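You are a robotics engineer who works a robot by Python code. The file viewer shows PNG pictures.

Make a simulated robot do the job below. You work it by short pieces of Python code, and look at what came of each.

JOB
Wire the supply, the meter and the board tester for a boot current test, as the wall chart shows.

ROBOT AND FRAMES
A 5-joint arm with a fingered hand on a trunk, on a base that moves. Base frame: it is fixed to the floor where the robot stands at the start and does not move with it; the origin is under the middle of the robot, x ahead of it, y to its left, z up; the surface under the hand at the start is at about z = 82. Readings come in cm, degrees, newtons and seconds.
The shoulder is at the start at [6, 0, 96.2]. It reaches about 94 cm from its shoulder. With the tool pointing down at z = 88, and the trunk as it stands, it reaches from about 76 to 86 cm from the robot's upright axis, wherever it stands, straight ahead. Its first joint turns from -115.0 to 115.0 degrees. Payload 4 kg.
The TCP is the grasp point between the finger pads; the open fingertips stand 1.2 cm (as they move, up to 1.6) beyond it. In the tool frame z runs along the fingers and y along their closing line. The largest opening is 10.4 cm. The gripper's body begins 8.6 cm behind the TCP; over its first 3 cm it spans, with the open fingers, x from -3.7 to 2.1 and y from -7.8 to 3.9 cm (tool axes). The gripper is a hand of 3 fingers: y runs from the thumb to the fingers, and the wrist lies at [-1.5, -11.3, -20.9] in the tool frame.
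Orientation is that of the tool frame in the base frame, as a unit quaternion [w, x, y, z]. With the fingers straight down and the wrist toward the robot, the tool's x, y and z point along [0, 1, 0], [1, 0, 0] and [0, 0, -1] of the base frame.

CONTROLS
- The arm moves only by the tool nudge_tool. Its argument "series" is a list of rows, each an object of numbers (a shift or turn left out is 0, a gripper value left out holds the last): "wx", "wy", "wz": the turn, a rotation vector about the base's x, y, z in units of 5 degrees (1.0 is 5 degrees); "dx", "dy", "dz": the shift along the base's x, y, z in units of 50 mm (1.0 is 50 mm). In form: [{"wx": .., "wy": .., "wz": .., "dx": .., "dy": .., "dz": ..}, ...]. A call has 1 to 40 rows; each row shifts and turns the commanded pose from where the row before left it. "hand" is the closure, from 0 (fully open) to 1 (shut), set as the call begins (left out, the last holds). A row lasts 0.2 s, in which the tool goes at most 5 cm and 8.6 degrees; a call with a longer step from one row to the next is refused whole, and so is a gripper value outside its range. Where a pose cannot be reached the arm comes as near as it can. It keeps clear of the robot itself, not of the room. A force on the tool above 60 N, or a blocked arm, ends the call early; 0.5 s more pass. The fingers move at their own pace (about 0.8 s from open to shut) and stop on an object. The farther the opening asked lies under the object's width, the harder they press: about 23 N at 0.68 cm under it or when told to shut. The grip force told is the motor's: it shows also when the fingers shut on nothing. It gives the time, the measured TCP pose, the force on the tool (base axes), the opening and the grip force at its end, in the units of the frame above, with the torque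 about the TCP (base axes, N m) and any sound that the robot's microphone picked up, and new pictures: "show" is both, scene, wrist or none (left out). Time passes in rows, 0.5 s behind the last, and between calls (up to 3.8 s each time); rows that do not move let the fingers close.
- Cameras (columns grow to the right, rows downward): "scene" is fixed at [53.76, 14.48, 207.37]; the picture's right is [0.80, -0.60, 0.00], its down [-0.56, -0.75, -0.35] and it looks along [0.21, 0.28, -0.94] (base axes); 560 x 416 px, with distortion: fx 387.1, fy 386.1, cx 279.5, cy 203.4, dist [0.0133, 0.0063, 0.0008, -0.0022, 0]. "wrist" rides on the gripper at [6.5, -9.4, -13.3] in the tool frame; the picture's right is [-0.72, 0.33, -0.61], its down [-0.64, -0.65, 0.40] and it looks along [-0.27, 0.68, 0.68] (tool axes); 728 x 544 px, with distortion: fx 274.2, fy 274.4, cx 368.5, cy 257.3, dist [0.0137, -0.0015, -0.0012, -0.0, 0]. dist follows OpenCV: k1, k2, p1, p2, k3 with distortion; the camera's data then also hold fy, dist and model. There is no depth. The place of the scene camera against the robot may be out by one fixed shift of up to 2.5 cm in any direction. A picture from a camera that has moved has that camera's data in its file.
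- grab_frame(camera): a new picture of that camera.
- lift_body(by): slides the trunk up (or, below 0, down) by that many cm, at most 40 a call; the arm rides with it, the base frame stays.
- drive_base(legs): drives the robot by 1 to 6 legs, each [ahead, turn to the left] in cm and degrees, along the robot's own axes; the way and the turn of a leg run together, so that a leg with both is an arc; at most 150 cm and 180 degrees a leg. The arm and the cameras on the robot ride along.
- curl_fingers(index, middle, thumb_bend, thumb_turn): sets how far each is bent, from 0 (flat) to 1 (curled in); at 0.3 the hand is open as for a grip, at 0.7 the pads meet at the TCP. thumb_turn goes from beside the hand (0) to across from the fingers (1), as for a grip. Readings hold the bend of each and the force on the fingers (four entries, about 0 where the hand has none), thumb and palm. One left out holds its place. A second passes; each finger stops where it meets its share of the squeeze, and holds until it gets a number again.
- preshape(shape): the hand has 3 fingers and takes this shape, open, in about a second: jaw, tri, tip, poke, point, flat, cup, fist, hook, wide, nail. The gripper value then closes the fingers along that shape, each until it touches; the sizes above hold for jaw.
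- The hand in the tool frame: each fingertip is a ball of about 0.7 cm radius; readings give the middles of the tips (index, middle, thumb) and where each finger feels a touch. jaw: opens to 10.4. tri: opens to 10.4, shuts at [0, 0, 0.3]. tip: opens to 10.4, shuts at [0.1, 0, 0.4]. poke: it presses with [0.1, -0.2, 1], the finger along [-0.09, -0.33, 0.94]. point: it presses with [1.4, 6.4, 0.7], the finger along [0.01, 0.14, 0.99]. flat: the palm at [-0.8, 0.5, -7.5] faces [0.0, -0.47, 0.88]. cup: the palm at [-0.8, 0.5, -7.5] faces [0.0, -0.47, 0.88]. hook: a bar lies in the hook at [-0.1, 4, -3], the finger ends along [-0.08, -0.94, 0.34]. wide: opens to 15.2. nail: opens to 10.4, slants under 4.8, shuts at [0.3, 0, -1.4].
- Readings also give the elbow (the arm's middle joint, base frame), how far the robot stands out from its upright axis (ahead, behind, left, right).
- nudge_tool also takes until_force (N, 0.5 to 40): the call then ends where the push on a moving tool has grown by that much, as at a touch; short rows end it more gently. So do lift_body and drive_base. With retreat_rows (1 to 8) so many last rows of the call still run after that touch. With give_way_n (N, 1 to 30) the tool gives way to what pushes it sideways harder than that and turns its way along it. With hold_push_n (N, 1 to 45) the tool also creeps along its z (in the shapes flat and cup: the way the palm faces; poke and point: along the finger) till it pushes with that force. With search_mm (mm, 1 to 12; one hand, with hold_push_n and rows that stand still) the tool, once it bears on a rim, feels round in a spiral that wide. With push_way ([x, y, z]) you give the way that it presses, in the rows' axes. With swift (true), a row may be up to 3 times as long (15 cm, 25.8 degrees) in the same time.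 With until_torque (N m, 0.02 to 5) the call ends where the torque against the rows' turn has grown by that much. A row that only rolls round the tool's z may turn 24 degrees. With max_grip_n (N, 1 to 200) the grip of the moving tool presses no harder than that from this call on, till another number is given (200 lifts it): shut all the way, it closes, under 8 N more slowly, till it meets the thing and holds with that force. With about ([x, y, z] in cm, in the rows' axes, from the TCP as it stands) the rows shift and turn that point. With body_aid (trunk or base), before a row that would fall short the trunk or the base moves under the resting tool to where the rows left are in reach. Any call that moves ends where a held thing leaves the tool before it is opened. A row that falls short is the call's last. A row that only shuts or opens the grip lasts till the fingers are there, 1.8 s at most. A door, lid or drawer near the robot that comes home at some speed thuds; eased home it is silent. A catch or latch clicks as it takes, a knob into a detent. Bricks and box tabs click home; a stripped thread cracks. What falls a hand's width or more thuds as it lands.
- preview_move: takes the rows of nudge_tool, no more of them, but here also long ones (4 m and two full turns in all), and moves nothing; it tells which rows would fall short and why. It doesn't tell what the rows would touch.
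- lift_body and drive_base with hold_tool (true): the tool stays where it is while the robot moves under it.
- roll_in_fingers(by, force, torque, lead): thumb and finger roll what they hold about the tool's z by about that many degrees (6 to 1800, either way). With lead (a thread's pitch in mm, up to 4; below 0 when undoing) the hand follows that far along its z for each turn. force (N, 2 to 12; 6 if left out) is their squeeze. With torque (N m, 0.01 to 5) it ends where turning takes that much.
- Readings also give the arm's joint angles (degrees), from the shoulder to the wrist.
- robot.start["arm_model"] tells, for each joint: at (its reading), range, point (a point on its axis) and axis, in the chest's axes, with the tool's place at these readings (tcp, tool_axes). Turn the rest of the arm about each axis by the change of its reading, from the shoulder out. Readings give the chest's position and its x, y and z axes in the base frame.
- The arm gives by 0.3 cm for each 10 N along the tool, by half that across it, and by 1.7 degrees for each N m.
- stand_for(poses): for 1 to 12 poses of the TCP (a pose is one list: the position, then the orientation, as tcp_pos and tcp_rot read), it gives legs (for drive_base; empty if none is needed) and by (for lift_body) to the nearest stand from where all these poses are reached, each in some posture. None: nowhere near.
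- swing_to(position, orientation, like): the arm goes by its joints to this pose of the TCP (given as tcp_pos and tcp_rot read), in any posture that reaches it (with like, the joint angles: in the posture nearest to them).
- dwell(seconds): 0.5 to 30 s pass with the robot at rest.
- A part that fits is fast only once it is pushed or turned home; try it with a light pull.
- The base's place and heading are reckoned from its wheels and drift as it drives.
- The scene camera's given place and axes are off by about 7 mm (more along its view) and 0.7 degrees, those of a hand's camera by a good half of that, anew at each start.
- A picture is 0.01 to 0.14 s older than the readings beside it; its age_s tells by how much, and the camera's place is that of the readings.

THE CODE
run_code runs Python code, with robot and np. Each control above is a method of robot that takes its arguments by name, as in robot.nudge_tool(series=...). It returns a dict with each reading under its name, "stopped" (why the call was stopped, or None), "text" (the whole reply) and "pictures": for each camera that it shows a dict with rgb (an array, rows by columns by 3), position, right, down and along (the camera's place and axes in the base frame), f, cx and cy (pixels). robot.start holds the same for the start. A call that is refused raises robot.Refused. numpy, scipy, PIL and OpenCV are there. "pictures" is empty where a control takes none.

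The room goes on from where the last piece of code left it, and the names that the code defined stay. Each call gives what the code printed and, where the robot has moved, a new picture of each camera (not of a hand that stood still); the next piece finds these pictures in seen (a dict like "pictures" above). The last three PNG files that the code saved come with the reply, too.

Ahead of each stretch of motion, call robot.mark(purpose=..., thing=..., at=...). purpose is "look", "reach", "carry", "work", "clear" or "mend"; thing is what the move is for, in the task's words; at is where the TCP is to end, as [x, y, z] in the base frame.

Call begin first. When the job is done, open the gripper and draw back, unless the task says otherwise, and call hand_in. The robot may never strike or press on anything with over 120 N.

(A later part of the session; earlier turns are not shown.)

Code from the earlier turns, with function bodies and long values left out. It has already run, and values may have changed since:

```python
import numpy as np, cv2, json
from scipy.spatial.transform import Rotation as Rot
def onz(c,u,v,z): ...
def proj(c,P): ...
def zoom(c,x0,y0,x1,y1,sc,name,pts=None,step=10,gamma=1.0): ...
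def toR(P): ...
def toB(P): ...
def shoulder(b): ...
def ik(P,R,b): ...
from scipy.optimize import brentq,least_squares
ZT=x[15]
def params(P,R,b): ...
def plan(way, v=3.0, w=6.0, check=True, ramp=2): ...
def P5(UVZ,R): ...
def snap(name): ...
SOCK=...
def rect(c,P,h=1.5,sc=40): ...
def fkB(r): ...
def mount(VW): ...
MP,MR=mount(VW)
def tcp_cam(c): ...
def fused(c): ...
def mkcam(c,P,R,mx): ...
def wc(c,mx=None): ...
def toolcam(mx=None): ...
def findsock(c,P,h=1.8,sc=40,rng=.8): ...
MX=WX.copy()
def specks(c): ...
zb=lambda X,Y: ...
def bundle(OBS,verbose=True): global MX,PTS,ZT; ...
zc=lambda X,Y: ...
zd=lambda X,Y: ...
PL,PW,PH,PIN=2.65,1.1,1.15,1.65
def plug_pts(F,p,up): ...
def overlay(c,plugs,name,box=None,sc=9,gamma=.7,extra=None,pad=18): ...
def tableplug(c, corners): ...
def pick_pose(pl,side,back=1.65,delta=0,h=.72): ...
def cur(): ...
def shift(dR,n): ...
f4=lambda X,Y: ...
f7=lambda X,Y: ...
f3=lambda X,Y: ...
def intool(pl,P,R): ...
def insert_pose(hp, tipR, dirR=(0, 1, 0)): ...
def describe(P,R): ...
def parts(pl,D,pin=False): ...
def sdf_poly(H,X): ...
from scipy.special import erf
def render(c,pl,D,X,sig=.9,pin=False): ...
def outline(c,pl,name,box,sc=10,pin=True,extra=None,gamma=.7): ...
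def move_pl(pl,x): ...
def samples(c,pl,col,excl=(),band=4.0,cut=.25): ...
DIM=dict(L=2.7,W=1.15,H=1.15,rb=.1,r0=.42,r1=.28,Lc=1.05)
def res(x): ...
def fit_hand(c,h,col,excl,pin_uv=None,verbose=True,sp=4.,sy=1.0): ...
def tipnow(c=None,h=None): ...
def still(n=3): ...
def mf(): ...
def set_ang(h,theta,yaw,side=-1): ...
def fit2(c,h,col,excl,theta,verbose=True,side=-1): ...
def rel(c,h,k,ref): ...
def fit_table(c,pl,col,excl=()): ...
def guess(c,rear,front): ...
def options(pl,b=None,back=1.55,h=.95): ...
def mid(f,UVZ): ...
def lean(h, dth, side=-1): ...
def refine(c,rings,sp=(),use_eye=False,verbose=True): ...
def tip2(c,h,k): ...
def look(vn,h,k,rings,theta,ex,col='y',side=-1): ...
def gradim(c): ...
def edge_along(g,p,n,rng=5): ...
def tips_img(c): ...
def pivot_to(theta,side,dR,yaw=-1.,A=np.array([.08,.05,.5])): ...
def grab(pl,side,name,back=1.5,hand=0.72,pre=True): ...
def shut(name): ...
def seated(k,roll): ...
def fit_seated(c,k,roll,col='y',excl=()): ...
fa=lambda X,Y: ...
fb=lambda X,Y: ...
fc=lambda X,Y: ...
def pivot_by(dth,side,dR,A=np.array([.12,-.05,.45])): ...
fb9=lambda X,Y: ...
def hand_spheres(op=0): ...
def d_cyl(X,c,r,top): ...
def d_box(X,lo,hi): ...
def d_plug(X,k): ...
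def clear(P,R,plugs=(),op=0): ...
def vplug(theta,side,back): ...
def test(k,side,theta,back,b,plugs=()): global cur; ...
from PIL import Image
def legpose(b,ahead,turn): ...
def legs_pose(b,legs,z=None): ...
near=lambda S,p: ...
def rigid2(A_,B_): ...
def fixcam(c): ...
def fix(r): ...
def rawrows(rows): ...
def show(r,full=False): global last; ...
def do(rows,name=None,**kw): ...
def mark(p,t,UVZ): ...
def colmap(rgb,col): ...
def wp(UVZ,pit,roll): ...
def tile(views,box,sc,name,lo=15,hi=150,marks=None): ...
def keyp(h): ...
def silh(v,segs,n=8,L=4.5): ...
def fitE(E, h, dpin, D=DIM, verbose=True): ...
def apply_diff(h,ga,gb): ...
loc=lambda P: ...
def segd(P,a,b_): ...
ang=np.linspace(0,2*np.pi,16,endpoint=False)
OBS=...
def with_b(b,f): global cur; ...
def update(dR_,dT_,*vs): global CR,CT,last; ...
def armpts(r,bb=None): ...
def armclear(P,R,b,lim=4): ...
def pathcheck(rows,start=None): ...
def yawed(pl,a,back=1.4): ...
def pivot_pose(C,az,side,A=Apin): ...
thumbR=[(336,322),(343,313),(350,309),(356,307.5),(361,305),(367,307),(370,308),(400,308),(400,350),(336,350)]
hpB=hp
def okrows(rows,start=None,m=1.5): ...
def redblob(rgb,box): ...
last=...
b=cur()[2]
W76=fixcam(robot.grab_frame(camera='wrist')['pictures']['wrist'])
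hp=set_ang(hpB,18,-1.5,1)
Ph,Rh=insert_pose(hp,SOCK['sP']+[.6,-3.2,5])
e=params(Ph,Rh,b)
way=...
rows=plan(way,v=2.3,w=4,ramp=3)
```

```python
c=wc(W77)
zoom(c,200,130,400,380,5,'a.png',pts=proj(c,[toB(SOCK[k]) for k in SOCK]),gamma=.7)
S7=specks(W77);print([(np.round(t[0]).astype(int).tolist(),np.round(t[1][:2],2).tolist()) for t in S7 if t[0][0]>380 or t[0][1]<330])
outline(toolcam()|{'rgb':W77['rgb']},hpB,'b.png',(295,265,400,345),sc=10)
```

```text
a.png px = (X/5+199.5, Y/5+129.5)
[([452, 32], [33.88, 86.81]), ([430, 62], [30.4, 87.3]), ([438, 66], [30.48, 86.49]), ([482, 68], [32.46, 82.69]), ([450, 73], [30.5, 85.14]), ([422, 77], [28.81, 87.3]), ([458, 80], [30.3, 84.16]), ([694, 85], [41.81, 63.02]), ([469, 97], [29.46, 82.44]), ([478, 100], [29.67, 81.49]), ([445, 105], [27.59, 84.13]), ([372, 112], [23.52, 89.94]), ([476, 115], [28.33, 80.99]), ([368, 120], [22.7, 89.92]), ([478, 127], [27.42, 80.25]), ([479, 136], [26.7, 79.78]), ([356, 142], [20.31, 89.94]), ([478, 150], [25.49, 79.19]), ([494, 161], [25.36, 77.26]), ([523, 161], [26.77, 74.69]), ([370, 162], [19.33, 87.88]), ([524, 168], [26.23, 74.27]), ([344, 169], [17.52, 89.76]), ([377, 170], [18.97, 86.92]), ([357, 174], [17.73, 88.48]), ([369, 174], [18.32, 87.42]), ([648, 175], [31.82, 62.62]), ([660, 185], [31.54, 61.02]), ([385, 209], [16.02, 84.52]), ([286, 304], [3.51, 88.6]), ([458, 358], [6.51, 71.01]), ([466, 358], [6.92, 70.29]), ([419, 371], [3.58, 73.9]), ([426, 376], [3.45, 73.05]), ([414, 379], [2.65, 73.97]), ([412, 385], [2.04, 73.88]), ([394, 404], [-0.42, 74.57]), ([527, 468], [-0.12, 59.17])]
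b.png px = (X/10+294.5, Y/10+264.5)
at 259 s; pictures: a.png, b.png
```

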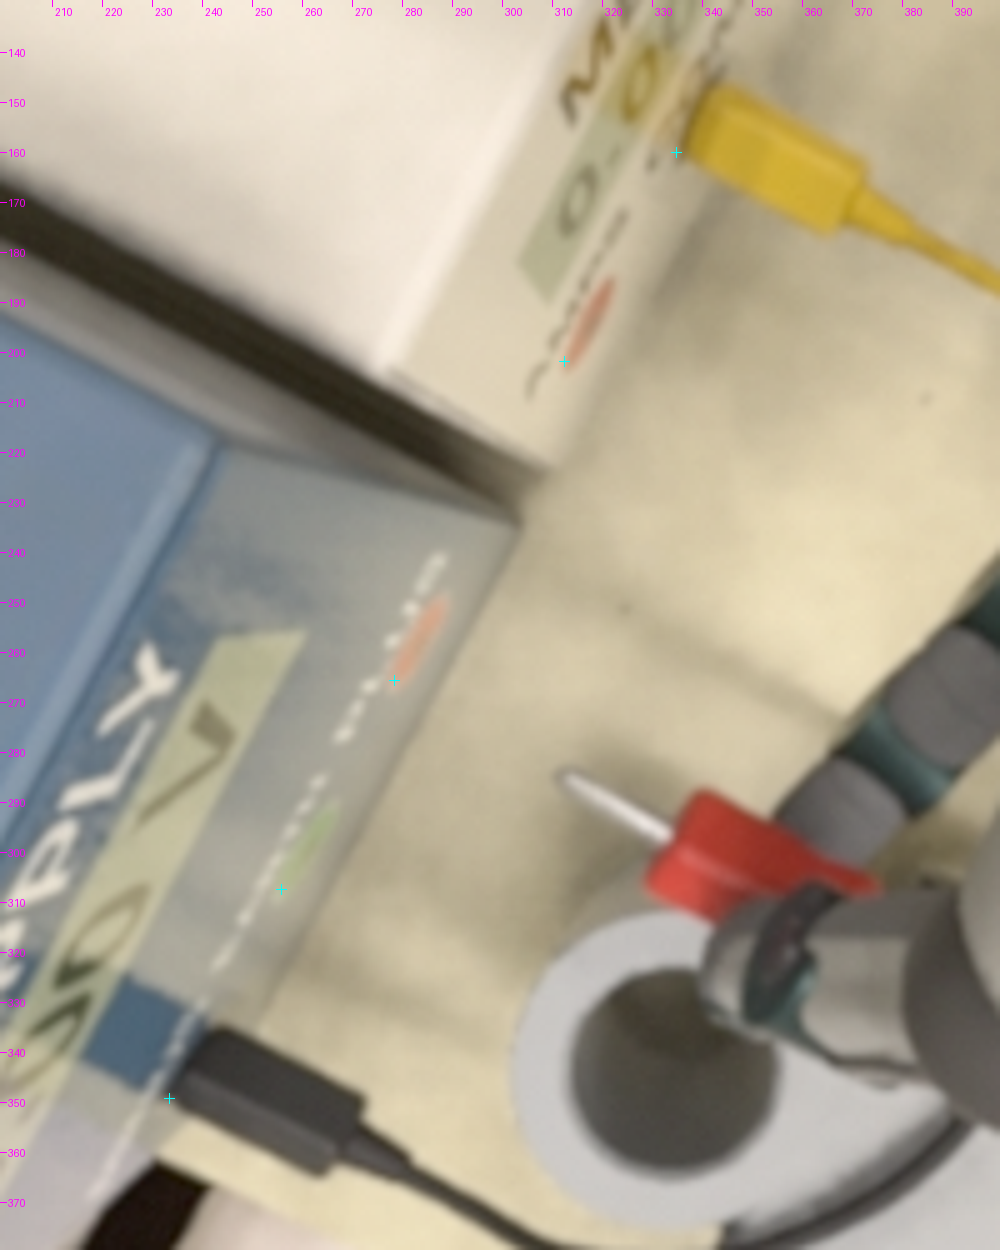

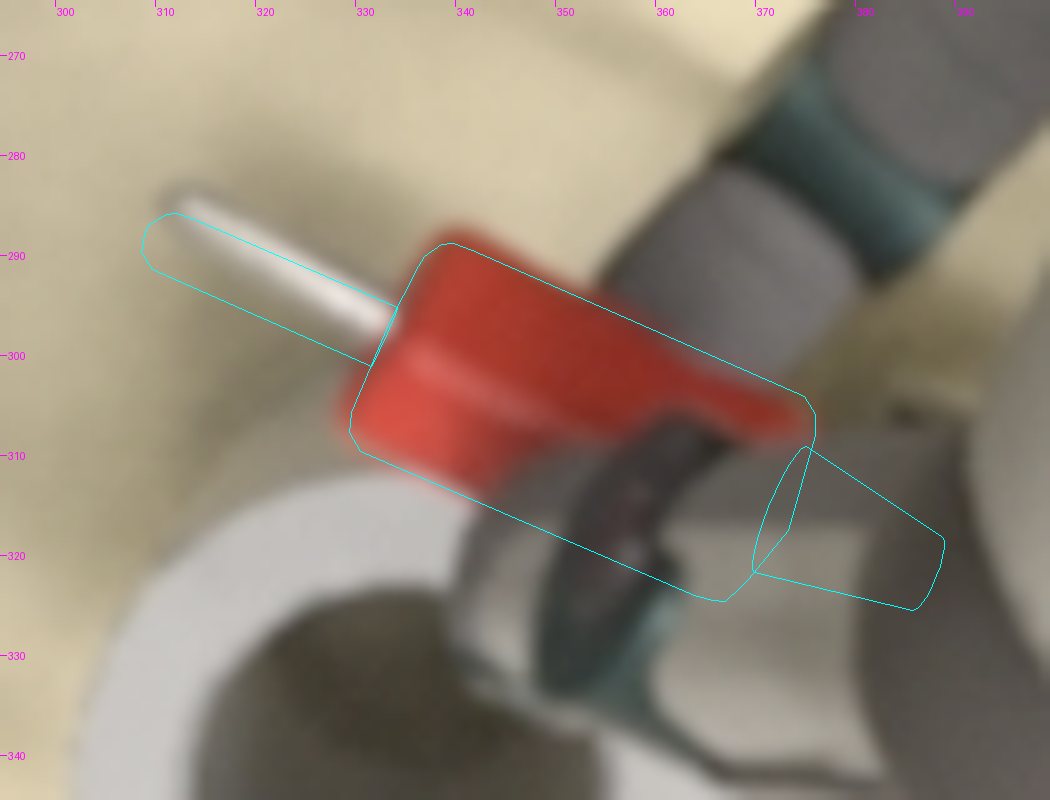

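```python
def ringc(v,uv,col,R_=13):
    f=np.asarray(v['rgb']).astype(float);u0,v0=int(round(uv[0])),int(round(uv[1]));p=f[v0-R_:v0+R_+1,u0-R_:u0+R_+1]
    m={'r':(p[...,0]-p[...,1])/(p.sum(2)/3),'g':(p[...,1]-.5*(p[...,0]+p[...,2]))/(p.sum(2)/3)}[col]
    m=cv2.GaussianBlur(m,(0,0),.7);m=m-np.median(m);w_=np.clip(m/m.max()-.35,0,.3)
    n,lab=cv2.connectedComponents((w_>0).astype('uint8'));w_=w_*(lab==lab.ravel()[m.argmax()])
    yy,xx=np.mgrid[-R_:R_+1,-R_:R_+1];return np.array([u0+(w_*xx).sum()/w_.sum(),v0+(w_*yy).sum()/w_.sum()])
ob=[(SOCK['sP'],ringc(W77,(283,258),'r')),(SOCK['sE'],ringc(W77,(261,300),'g')),(SOCK['mA'],ringc(W77,(318,194),'r'))]
nearu=lambda S,p:np.array(min(S,key=lambda t:np.hypot(t[0][0]-p[0],t[0][1]-p[1]))[0])
ob+=[(PTS['k2'],nearu(S7,(482,68))),(PTS['k6'],nearu(S7,(694,85)))]
print([o[1].round(1) for o in ob])
def posefit(v,ob,sp=(3,3,.12),sr=(.12,.12,3)):
    P,R=fused(v);X=np.array([toB(o[0]) for o in ob]);U=np.array([o[1] for o in ob])
    mk=lambda x:(P+x[:3],Rot.from_rotvec(np.radians(x[3:])).as_matrix()@R)
    sol=least_squares(lambda x:np.r_[((proj(mkcam(v,*mk(x),MX),X)-U)/.4).ravel(),x[:3]/np.array(sp),x[3:]/np.array(sr)],np.zeros(6),loss='soft_l1')
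    print('shift',toR(sol.x[:3]),'rot',toR(sol.x[3:]),'res',np.round(sol.fun[:-6]*.4,1));return sol.x,mk(sol.x)
x,ps=posefit(W77,ob);P=fused(W77)[0]
dR_=Rot.from_euler('z',x[5],degrees=True).as_matrix();dT_=P+[x[0],x[1],0]-dR_@P
update(dR_,dT_,W77);x,W77['pose']=posefit(W77,ob,(.12,)*3,(.12,)*3)
c=wc(W77)
for k,rl in(('mC',30),('tP',30)):
    for r0 in(-30,30):
        try: fit_seated(c,k,r0)
        except Exception as ex_: print(k,ex_)
print(toR(cur()[0]),toR(shoulder(cur()[2])))
```

```text
[array([283.2, 257.8]), array([261.1, 298.9]), array([317.5, 193.7]), array([481.6,  67.9]), array([694. ,  84.5])]
shift [-0.74  0.03  0.09] rot [ 0.   -0.04  0.11] res [ 0.3 -0.3 -0.2  0.1 -0.1  0.4  0.2 -0.1 -0.  -0. ]
shift [-0.    0.    0.09] rot [ 0.   -0.04  0.  ] res [ 0.3 -0.3 -0.2  0.1 -0.1  0.4  0.2 -0.1 -0.  -0. ]
mC offset U,V,roll [-0.04  0.05 -7.9 ] cost 62
mC offset U,V,roll [-0.04  0.05 22.1 ] cost 65
tP offset U,V,roll [0.01 0.05 0.55] cost 80
tP offset U,V,roll [ 0.02  0.05 16.74] cost 77
[ 7.54 83.22 91.68] [ 29.78  25.96 124.97]
at 259 s; pictures: none, as the robot has not moved
```

```python
def fit6(v,h,excl,col='r',sp=.05,verbose=True,cut=.25):
    Tc=toolcam()|{'rgb':v['rgb']};A=h[0]-1.5*h[1]+.25*h[2];l=np.cross(h[2],h[1]);l*=np.sign(l[1])
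    def mk(x):
        R=Rot.from_rotvec(np.radians(x[0]*l+x[1]*h[2]+x[2]*h[1])).as_matrix();return (A+x[3:6]+R@(h[0]-A),R@h[1],R@h[2])
    x=np.zeros(7)
    for it in range(3):
        X,m=samples(Tc,mk(x),col,excl,cut=cut)
        def res(x):
            d=render(Tc,mk(x),DIM,X)[1]-x[6];return np.r_[(.5-.5*erf(d/1.2/np.sqrt(2))-m)/.2,x[2]/5,x[3:6]/sp,x[6]/.5]
        sol=least_squares(res,x,x_scale=[2,2,2,.1,.1,.1,1],loss='soft_l1');x=sol.x
    g=mk(x);J=sol.jac;sd=np.sqrt(np.diag(np.linalg.inv(J.T@J)))
    if verbose: print('x',np.round(x,2),'sd',sd[:2].round(1),'cost %.0f'%sol.cost,'theta %.1f yaw %.1f'%(np.degrees(np.arcsin(g[1][2])),np.degrees(np.arcsin(g[1][1]))),'tip',g[0]+PIN*g[1])
    return g
G={}
for n in('W70','W71','W72','W73','W74','W75','W77'):
    print(n,end=' ');G[n]=fit6(globals()[n],hpB,[thumbR])
def ctile(views,hs,box,sc,name):
    ims=[]
    for v,h in zip(views,hs):
        m=np.clip(colmap(v['rgb'],'r')/.8,0,1)*255;outline(toolcam()|{'rgb':np.dstack([m]*3)},h,'t.png',box,sc=sc,gamma=1);ims.append(Image.open('t.png').copy())
    o=Image.new('RGB',(sum(i.width for i in ims),ims[0].height));x=0
    for i in ims:o.paste(i,(x,0));x+=i.width
    o.save(name)
ctile([W71,W77],[G['W71'],G['W77']],(320,280,380,322),12,'a.png')
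```

```text
W70 x [-3.34  1.27  3.98 -0.01 -0.01  0.04  0.51] sd [4.7 3.5] cost 43 theta 22.4 yaw -6.5 tip [ 3.   -0.37  1.99]
W71 x [-1.16 -2.07  2.87 -0.03 -0.    0.01  0.52] sd [4.4 3.3] cost 43 theta 20.4 yaw -3.0 tip [ 3.05 -0.17  1.86]
W72 x [-1.58 -0.9  11.21  0.06  0.04  0.05  0.12] sd [1.7 1.4] cost 44 theta 20.8 yaw -4.3 tip [ 3.12 -0.24  1.91]
W73 x [ 2.67 -6.09  4.11  0.07  0.01  0.03  0.2 ] sd [1.7 1.3] cost 49 theta 16.8 yaw 1.1 tip [3.24 0.06 1.7 ]
W74 x [ 1.11 -4.77  5.65  0.04  0.01  0.03  0.23] sd [1.7 1.3] cost 36 theta 18.4 yaw -0.3 tip [ 3.17 -0.02  1.77]
W75 x [ 1.66 -5.77  5.63  0.    0.    0.01  0.29] sd [2.  1.5] cost 114 theta 17.9 yaw 0.8 tip [3.14 0.03 1.73]
W77 x [ 0.39 -4.34  0.08  0.   -0.02  0.    0.38] sd [2.4 1.7] cost 64 theta 18.8 yaw -0.8 tip [ 3.12 -0.05  1.78]
t.png px = (X/12+319.5, Y/12+279.5)
t.png px = (X/12+319.5, Y/12+279.5)
at 259 s; pictures: t.png, a.png
```

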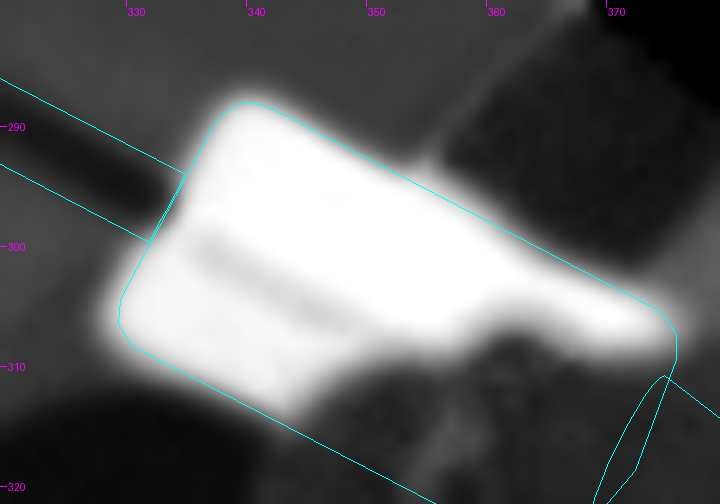

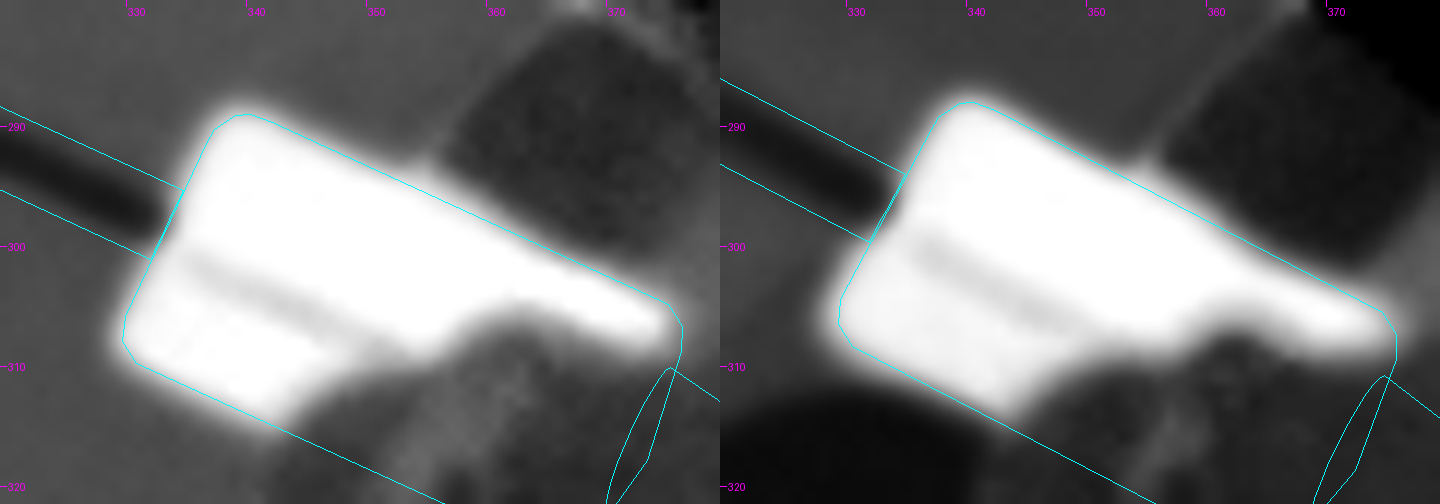

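```python
hp=G['W77'];b=cur()[2];tip2(W77,hp,'sP')
off=toR(W77['pose'][0]-cur()[0]);print(off)
P,R=insert_pose(hp,SOCK['sP']+[0,-.55,0]-off);describe(P,R);print(clear(P,R,('mC','sM')))
Pm,Rm=insert_pose(hp,SOCK['sP']+[0,-1.1,1.5]-off)
rows=plan([params(Pm,Rm,b),params(P,R,b)],v=1.1,w=3,ramp=2)
if okrows(rows): do(rows+still(2),'W78')
c=wc(W78);zoom(c,220,130,420,380,5,'a.png',pts=proj(c,[toB(SOCK[k]) for k in SOCK]),gamma=.7)
g=fit6(W78,hp,[thumbR]);outline(toolcam()|{'rgb':W78['rgb']},g,'b.png',(285,255,400,345),sc=9)
```

```text
tip-socket [-0.02 -3.3   5.01] axis [-0.01  1.   -0.02]
[0.1  0.03 0.04]
tcp [ 7.55 85.95 86.59] y dip 43.6 q [-69.9   64.58   0.    82.36   0.    17.8  121.16] D 57.2 cam [ 10.67  87.86 103.71]
{'collar': (1.2, 't')}
rows 8 qmin [-70.67  55.64   0.    82.35   0.    17.81 121.15  54.  ] qmax [-69.89  64.58   0.    90.95   0.    19.26 121.68  57.16]
t 260.8 tcpR [ 7.51 86.16 86.56] F_R [-0.14  0.26  0.2 ] T [ 0.02  0.   -0.01] w 0.51 grip 11.0 stopped None
  q [-69.8, 64.8, 0.0, 82.0, 0.0, 17.8, 121.5] chest z 124.97 ff [9.8, 0.0, 0.1, 0.0, 10.0, 0.1] tips [[0.12, 0.91, 0.54], [-0.88, -0.16, -5.97], [-0.01, -1.25, 0.3]]
   mean force [-0.08  0.09  0.33]
   touch [[0.19, 0.46, 0.44], None, [0.12, -0.71, 0.3]]
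a.png px = (X/5+219.5, Y/5+129.5)
x [-2.23  3.26  8.06  0.02 -0.02  0.09  0.34] sd [1.9 1.5] cost 47 theta 20.8 yaw -4.2 tip [ 3.09 -0.29  1.96]
b.png px = (X/9+284.5, Y/9+254.5)
at 261 s; pictures: scene, wrist, a.png, b.png
```

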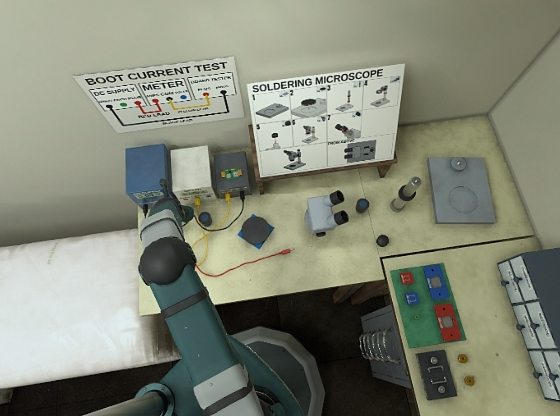

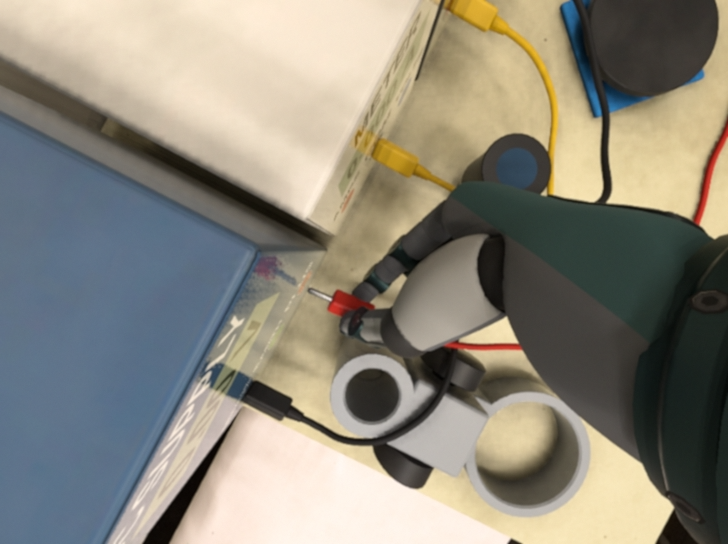

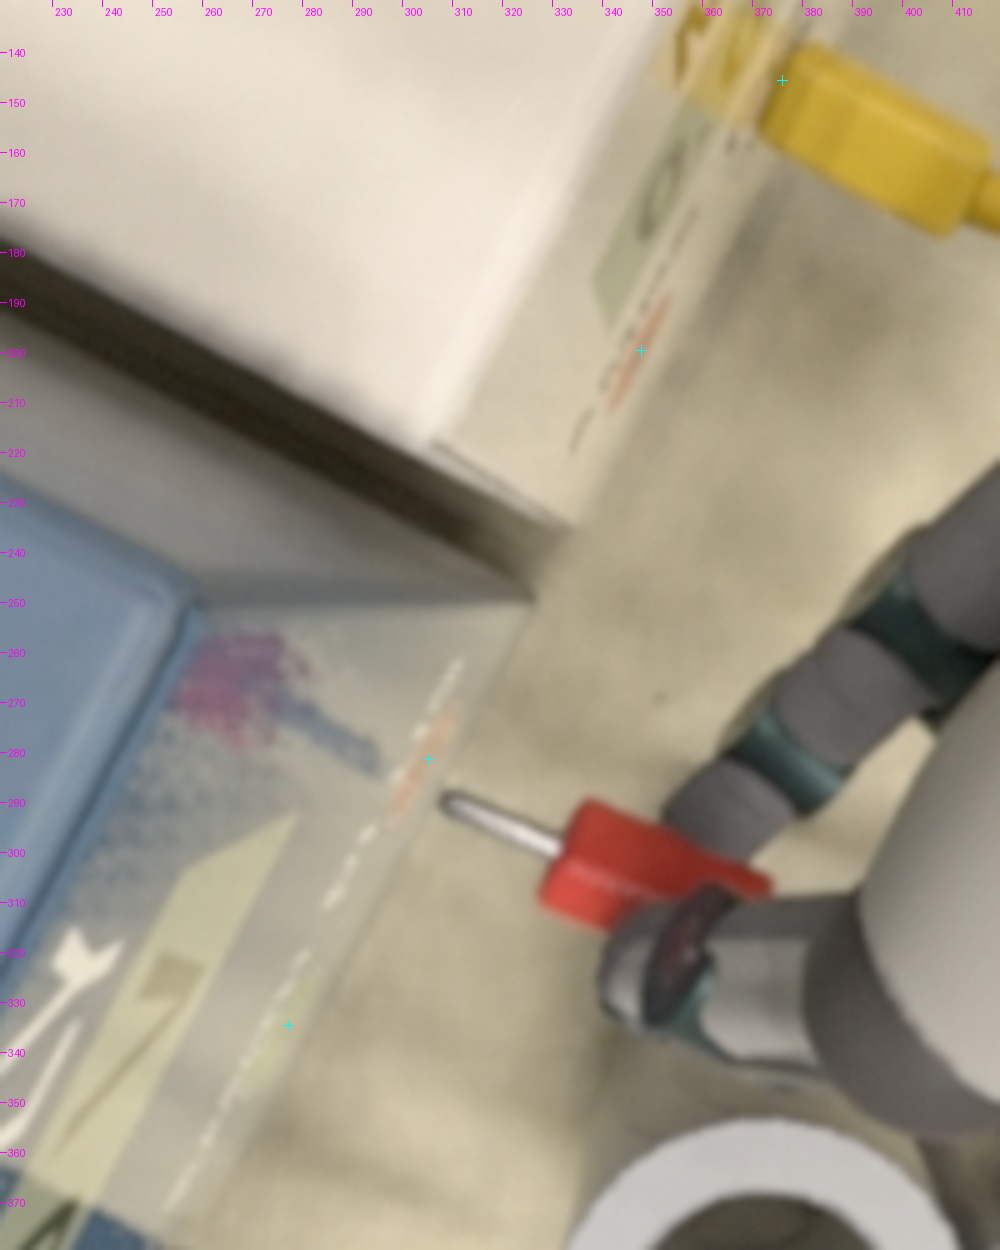

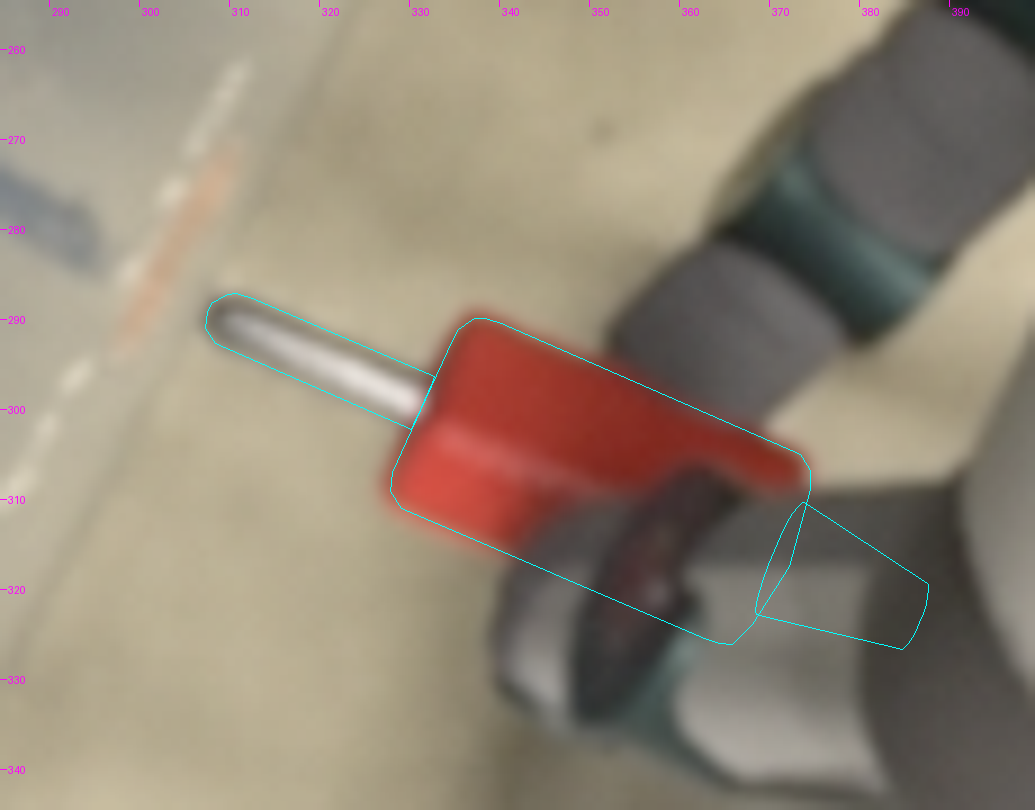

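```python
hp=g
def regv(v,keys=(('sP','r'),('sE','g'),('mA','r')),R_=15):
    v.pop('pose',None);c=wc(v);ob=[(SOCK[k],ringc(v,proj(c,toB(SOCK[k]))[0],col,R_)) for k,col in keys];print([o[1].round(1) for o in ob])
    x,v['pose']=posefit(v,ob,(.12,.12,.08),(.1,)*3)
try: regv(W78)
except Exception as ex_: print(ex_)
t=tip2(W78,hp,'sP');fit_seated(wc(W78),'mC',-30)
c=wc(W78);zoom(c,280,255,340,310,16,'a.png',pts=proj(c,[toB(SOCK['sP']+[u,0,0]) for u in(-.85,0,.85)]),gamma=1,step=5)
```

```text
[array([304.3, 281.9]), array([275.9, 335.9]), array([347.3, 199.8])]
shift [ 0.05 -0.02 -0.1 ] rot [-0.01 -0.01  0.01] res [ 0.1  0.1  0.1 -0.2 -0.1  0.1]
   tip-socket [-0.32 -0.37 -0.11] axis [-0.06  1.    0.02]
mC offset U,V,roll [-0.08  0.04 -5.36] cost 141
a.png px = (X/16+279.5, Y/16+254.5)
at 261 s; pictures: a.png
```

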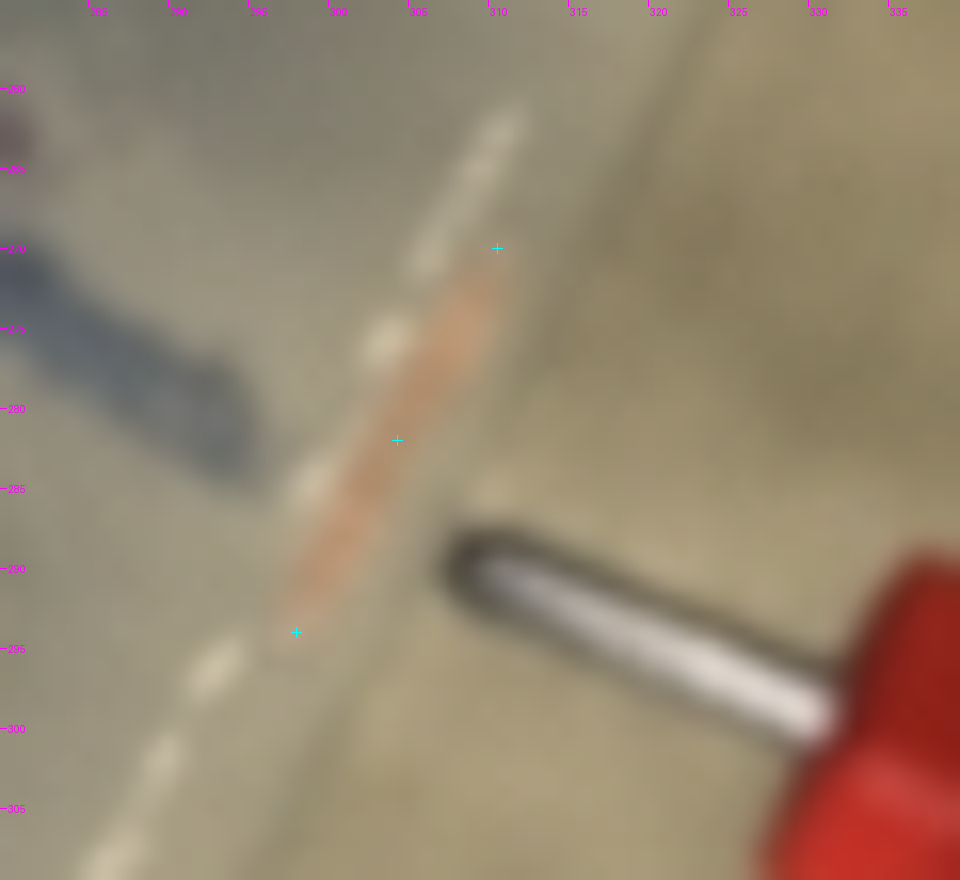

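```python
mark('work','first plug of the red lead into supply PLUS',toR(cur()[0])+[.3,2.0,0])
do(shift([.3,.05,.05],2)+still(2),'W79')
hp=fit6(W79,G['W77'],[thumbR]);regv(W79);t=tip2(W79,hp,'sP')
c=wc(W79);zoom(c,280,255,390,345,9,'a.png',pts=proj(c,[toB(SOCK['sP']+[u,0,0]) for u in(-.85,0,.85)]),gamma=1,step=5)
```

```text
t 261.7 tcpR [ 7.87 86.07 86.35] F_R [-0.42  1.37 -0.6 ] T [-0.04 -0.   -0.03] w 0.51 grip 10.3 stopped None
  q [-69.5, 64.9, 0.0, 82.1, 0.0, 17.7, 121.2] chest z 124.97 ff [9.8, 0.0, 0.0, 0.0, 10.0, 0.0] tips [[0.12, 0.91, 0.54], [-0.88, -0.16, -5.97], [-0.01, -1.25, 0.3]]
   mean force [ 0.29  0.56 -0.03]
   touch [[0.22, 0.51, 0.38], None, [0.06, -0.65, 0.26]]
x [-1.71  2.72  4.28  0.02 -0.04  0.09  0.41] sd [5.2 3.9] cost 51 theta 20.4 yaw -3.5 tip [ 3.1  -0.26  1.95]
[array([303.1, 287.4]), array([275.1, 340.7]), array([346.4, 204.6])]
shift [-0.01  0.07  0.  ] rot [0.   0.01 0.  ] res [ 0.2 -0.4 -0.1  0.2 -0.1  0.1]
   tip-socket [ 0.02 -0.27 -0.18] axis [-0.05  1.    0.01]
a.png px = (X/9+279.5, Y/9+254.5)
at 262 s; pictures: scene, wrist, a.png
```

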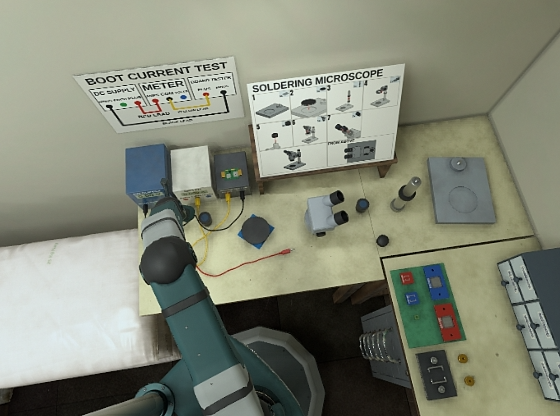

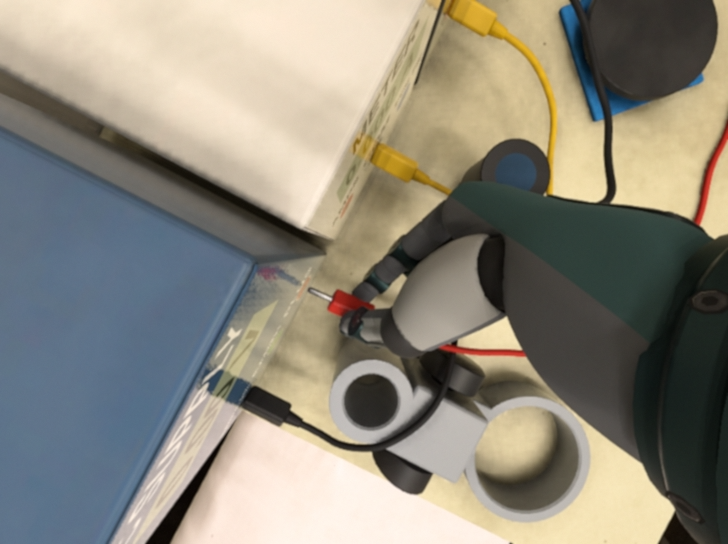

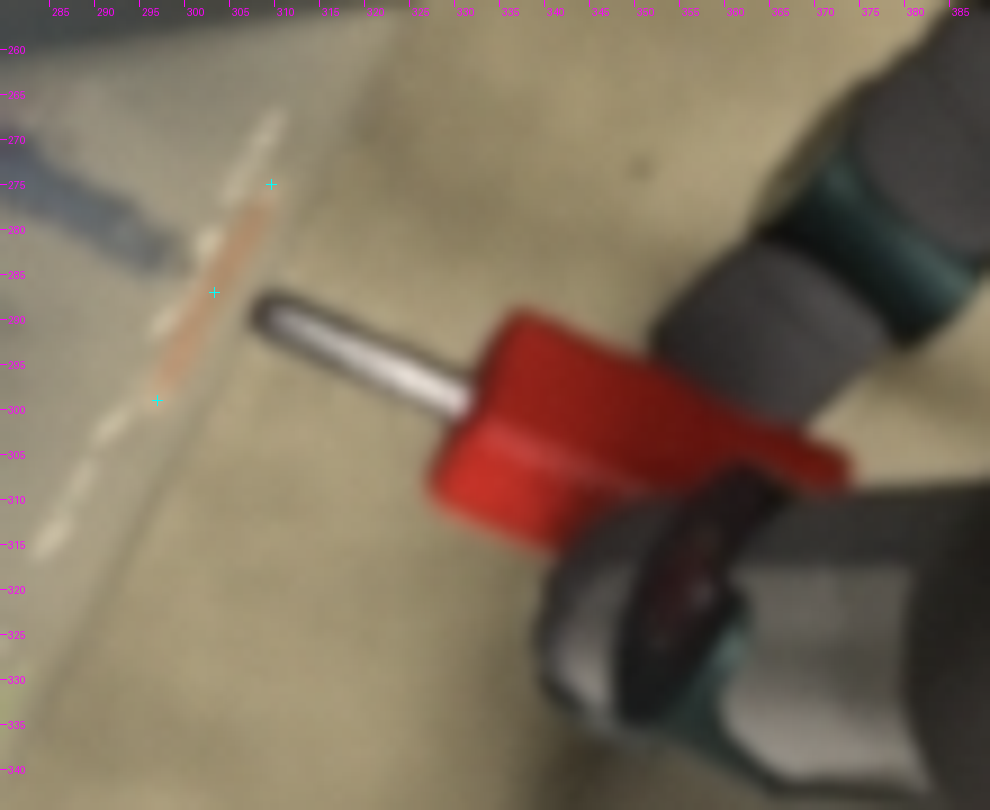

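```python
do(shift([0,.0,.14],1)+shift([0,.95,0],7),'W80',until_force=3.5)
g=fit6(W80,G['W77'],[thumbR]);regv(W80,(('sE','g'),('mA','r')));t=tip2(W80,g,'sP')
c=wc(W80);zoom(c,280,255,390,345,9,'a.png',pts=proj(c,[toB(SOCK['sP']+[u,0,0]) for u in(-.85,0,.85)]),gamma=1,step=5)
```

```text
t 263.6 tcpR [ 7.89 86.56 86.59] F_R [-0.7   0.42  0.2 ] T [-0.03 -0.03 -0.01] w 0.34 grip 16.3 stopped stopped in row 7: the force on the tool changed by as much as was asked; the commanded pose now lies on the row's line, as far along as the tool got
  q [-69.4, 65.0, 0.0, 81.2, 0.0, 18.4, 121.0] chest z 124.97 ff [16.6, 0.0, 0.0, 0.0, 16.5, 0.0] tips [[0.12, 0.58, 0.47], [-0.95, -0.14, -5.81], [-0.47, -1.02, 0.26]]
   touch [[0.13, 0.58, 0.48], None, [-0.34, -0.58, 0.28]]
   stopped in row 7 the force on the tool changed by as much as was asked; the commanded pose now lies on the row's line, as far along as the tool got
x [-12.2    9.78  30.14  -0.31   0.01  -0.05  -0.09] sd [2.  1.7] cost 194 theta 27.3 yaw -13.2 tip [ 2.49 -0.83  2.1 ]
[array([281.9, 343.1]), array([352.1, 208.7])]
shift [-0.    0.05  0.  ] rot [ 0.    0.   -0.02] res [-0.1 -0.   0.1  0. ]
   tip-socket [-0.62 -0.37  0.2 ] axis [-0.26  0.96  0.04]
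a.png px = (X/9+279.5, Y/9+254.5)
at 264 s; pictures: scene, wrist, a.png
```

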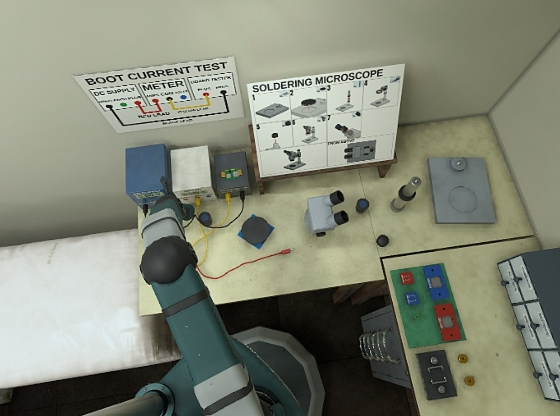

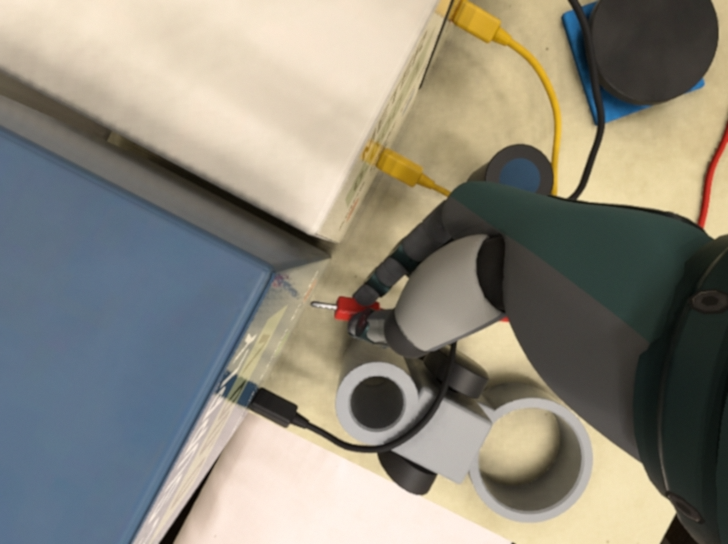

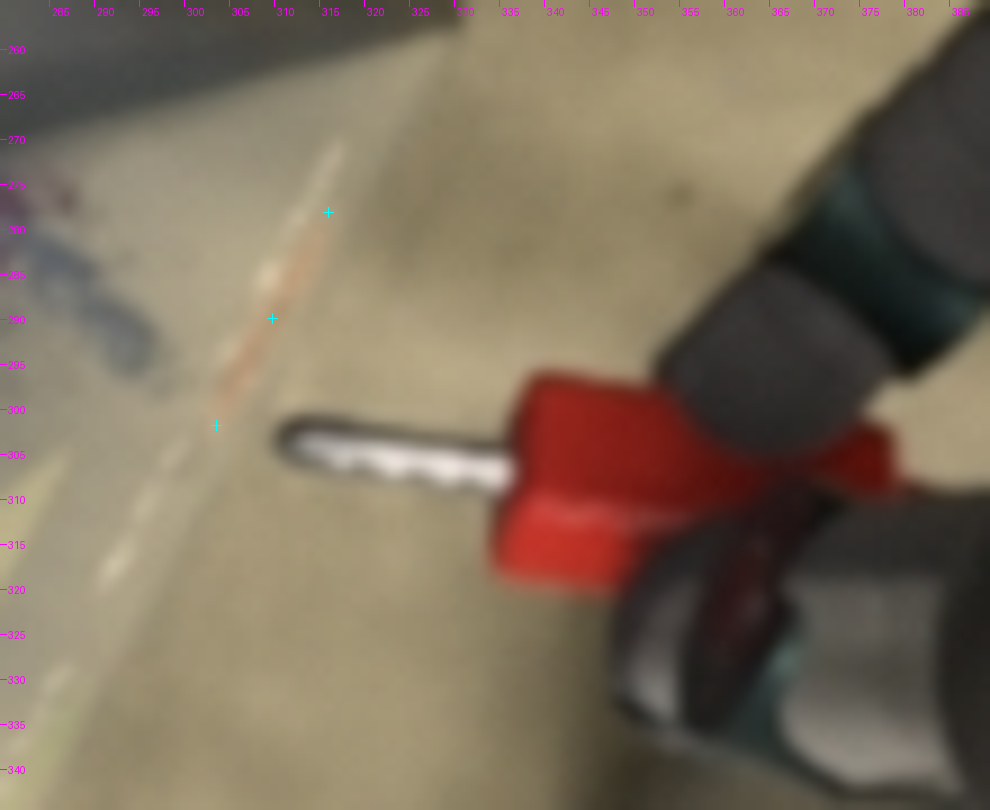

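```python
r=fix(robot.dwell(seconds=.5));show(r)
W81=fixcam(robot.grab_frame(camera='wrist')['pictures']['wrist']);W81['r']=last
zoom(W81,280,255,400,355,9,'a.png',gamma=.7,step=5)
```

```text
t 264.1 tcpR [ 7.88 86.55 86.57] F_R [-0.44 -1.05  0.9 ] T [-0.04  0.02 -0.01] w 0.41 grip 9.9 stopped None
  q [-69.4, 65.0, 0.0, 81.2, 0.0, 18.4, 121.0] chest z 124.97 ff [10.6, 0.1, 0.0, 0.0, 10.4, 0.0] tips [[0.12, 0.58, 0.47], [-0.9, -0.21, -6.02], [-0.34, -1.08, 0.21]]
   mean force [-0.3  -0.46 -0.06]
   touch [[0.06, 0.5, 0.44], None, [-0.17, -0.53, 0.33]]
a.png px = (X/9+279.5, Y/9+254.5)
at 264 s; pictures: scene, wrist, a.png
```

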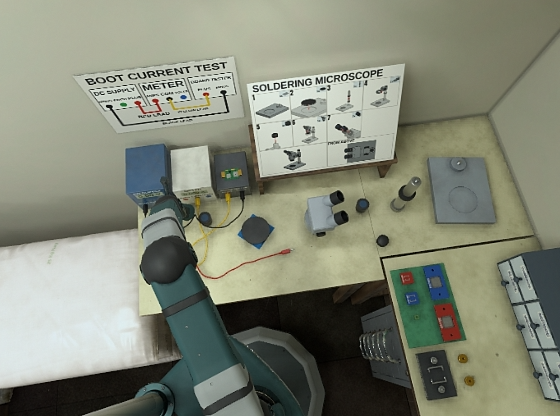

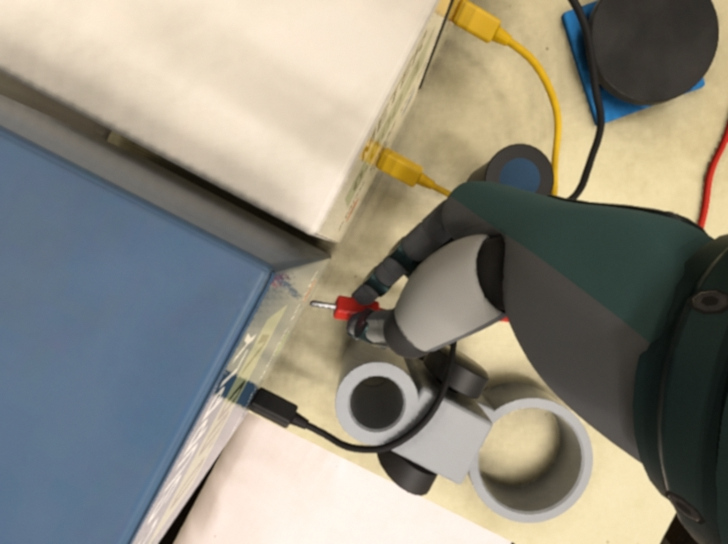

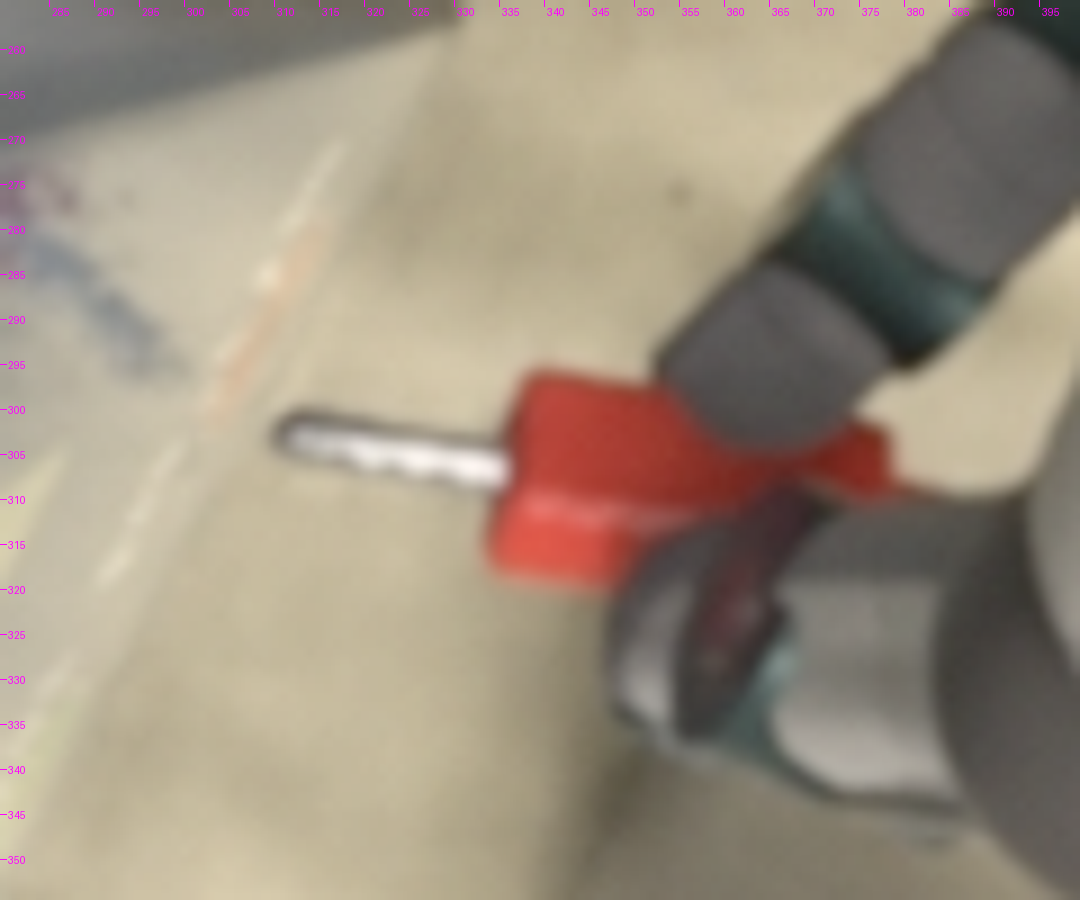

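```python
b=cur()[2]
Cs=toB([24.3,69,ZT+1.15])
for az in(30,36,42):
    P,R,th=pivot_pose(Cs,az,1);print(az,th,params(P,R,b),toR(P+R@MP),toR(ik(P,R,b)['wrist']))
P,R,th=pivot_pose(Cs,34,1);e=params(P+[0,0,1.3],R,b);p0=params(*cur())
way=[mid(0,[8.3,86.0,88.8]),mid(.15,[10.5,82,91]),mid(.55,[16,74.5,90]),mid(.92,[22.5,69.8,86.8]),e]
rows=plan(way,v=1.3,w=3,ramp=3)
def fingercheck(rows,plugs=('mC','sM'),op=0):
    P,R,b=cur();best={}
    for i,w_ in enumerate(rows):
        P=P+5*np.array([w_.get(k,0) for k in('dx','dy','dz')]);R=Rot.from_rotvec(np.radians(5*np.array([w_.get(k,0) for k in('wx','wy','wz')]))).as_matrix()@R
        for k,d in clear(P,R,plugs,op).items():
            if d[0]<best.get(k,(9,))[0]: best[k]=(*d,i)
    print('fingers',best)
def boxpts(u0,u1,z): return np.array([[u,v,z] for u in np.arange(u0,u1+.1,1.) for v in np.arange(90.07,100,1.)]+[[u,90.07,zz] for u in np.arange(u0,u1+.1,1.) for zz in np.arange(83,z,1.)])
OBS['supply']=boxpts(-2.9,9.1,96.5);OBS['meter']=boxpts(10.3,23.3,94.3);OBS['tester']=boxpts(24.4,34.4,90.3)
OBS['eye']=np.array([[18.84+2*np.cos(t),81.87+2*np.sin(t),z] for t in ang for z in(84,86,87.9)])
fingercheck(rows);pathcheck(rows);print(okrows(rows))
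```

```text
30 -19.133990705505774 [ 54.55  48.76  83.42 221.01 150.03] [28.62 82.43 93.79] [ 23.46  81.51 103.68]
36 -26.192777355790867 [ 54.59  48.77  83.4  224.22 140.73] [28.19 83.53 92.43] [ 24.17  82.81 102.85]
42 -34.926802781463 [ 54.64  48.8   83.38 229.1  130.75] [27.6  84.71 90.54] [ 24.88  84.67 101.4 ]
rows 29 qmin [-69.45  54.74   0.    73.     0.    18.44 120.93  54.11] qmax [-57.48  72.52   0.    90.67   0.    77.49 143.88  60.24]
fingers {}
clear {'hand-supply': (0.8, 0), 'hand-meter': (1.4, 0), 'hand-eye': (3.4, 13)}
True
at 264 s; pictures: none, as the robot has not moved
```

```python
Cs=toB([14.5,62,ZT+1.15])
for az in(166,172,178):
    P,R,th=pivot_pose(Cs,az,1);print(az,th,params(P,R,b),toR(P+R@MP),toR(ik(P,R,b)['wrist']))
P,R,th=pivot_pose(Cs,170,1);e=params(P+[0,0,1.0],R,b);p0=params(*cur());print(th)
way=[mid(0,[8.3,86.0,88.8]),mid(.15,[10.5,81.5,91]),mid(.55,[14.5,72,91]),mid(.92,[15.5,64,87.5]),e]
rows=plan(way,v=1.3,w=3.5,ramp=3);fingercheck(rows);pathcheck(rows)
if okrows(rows):
    mark('mend','first plug of the red lead, set down to grip anew',toR(P))
    do(rows,'W82');zoom(W82,280,245,420,365,7,'a.png',gamma=.7,step=10)
```

```text
166 27.68938921770156 [ 42.66  47.4   83.4  135.01  41.09] [12.81 52.66 98.05] [ 22.65  48.37 101.23]
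172 21.638982455774173 [ 42.64  47.43  83.41 137.94  33.39] [12.23 52.76 98.03] [ 22.08  49.57 102.31]
178 16.410764432339125 [ 42.62  47.46  83.42 140.01  26.08] [11.86 52.62 97.89] [ 21.55  50.49 103.07]
23.54571785866711
rows 32 qmin [-69.51  46.4    0.    81.63   0.   -60.55  35.9   32.15] qmax [-65.3   64.53   0.   137.5    0.    18.64 120.93  57.41]
fingers {'table': (1.35, 't', 31)}
clear {'hand-supply': (0.8, 0), 'hand-meter': (1.4, 0)}
t 270.3 tcpR [15.52 64.21 87.42] F_R [ 0.31  0.06 -0.3 ] T [-0.01 -0.   -0.01] w 0.32 grip 10.6 stopped None
  q [-67.1, 53.9, 0.0, 136.9, 0.0, -50.9, 43.5] chest z 124.97 ff [9.9, 0.0, 0.0, 0.0, 9.8, 0.1] tips [[0.24, 0.57, 0.43], [-0.9, -0.21, -6.02], [-0.34, -1.08, 0.21]]
   touch [[0.25, 0.55, 0.42], None, [-0.15, -0.62, 0.28]]
   out of reach, approached as far as the arm can row 28 (row 28: the arm would meet the robot's body; short by 0.8 cm and 3.0 degrees)
a.png px = (X/7+279.5, Y/7+244.5)
at 270 s; pictures: scene, wrist, a.png
```

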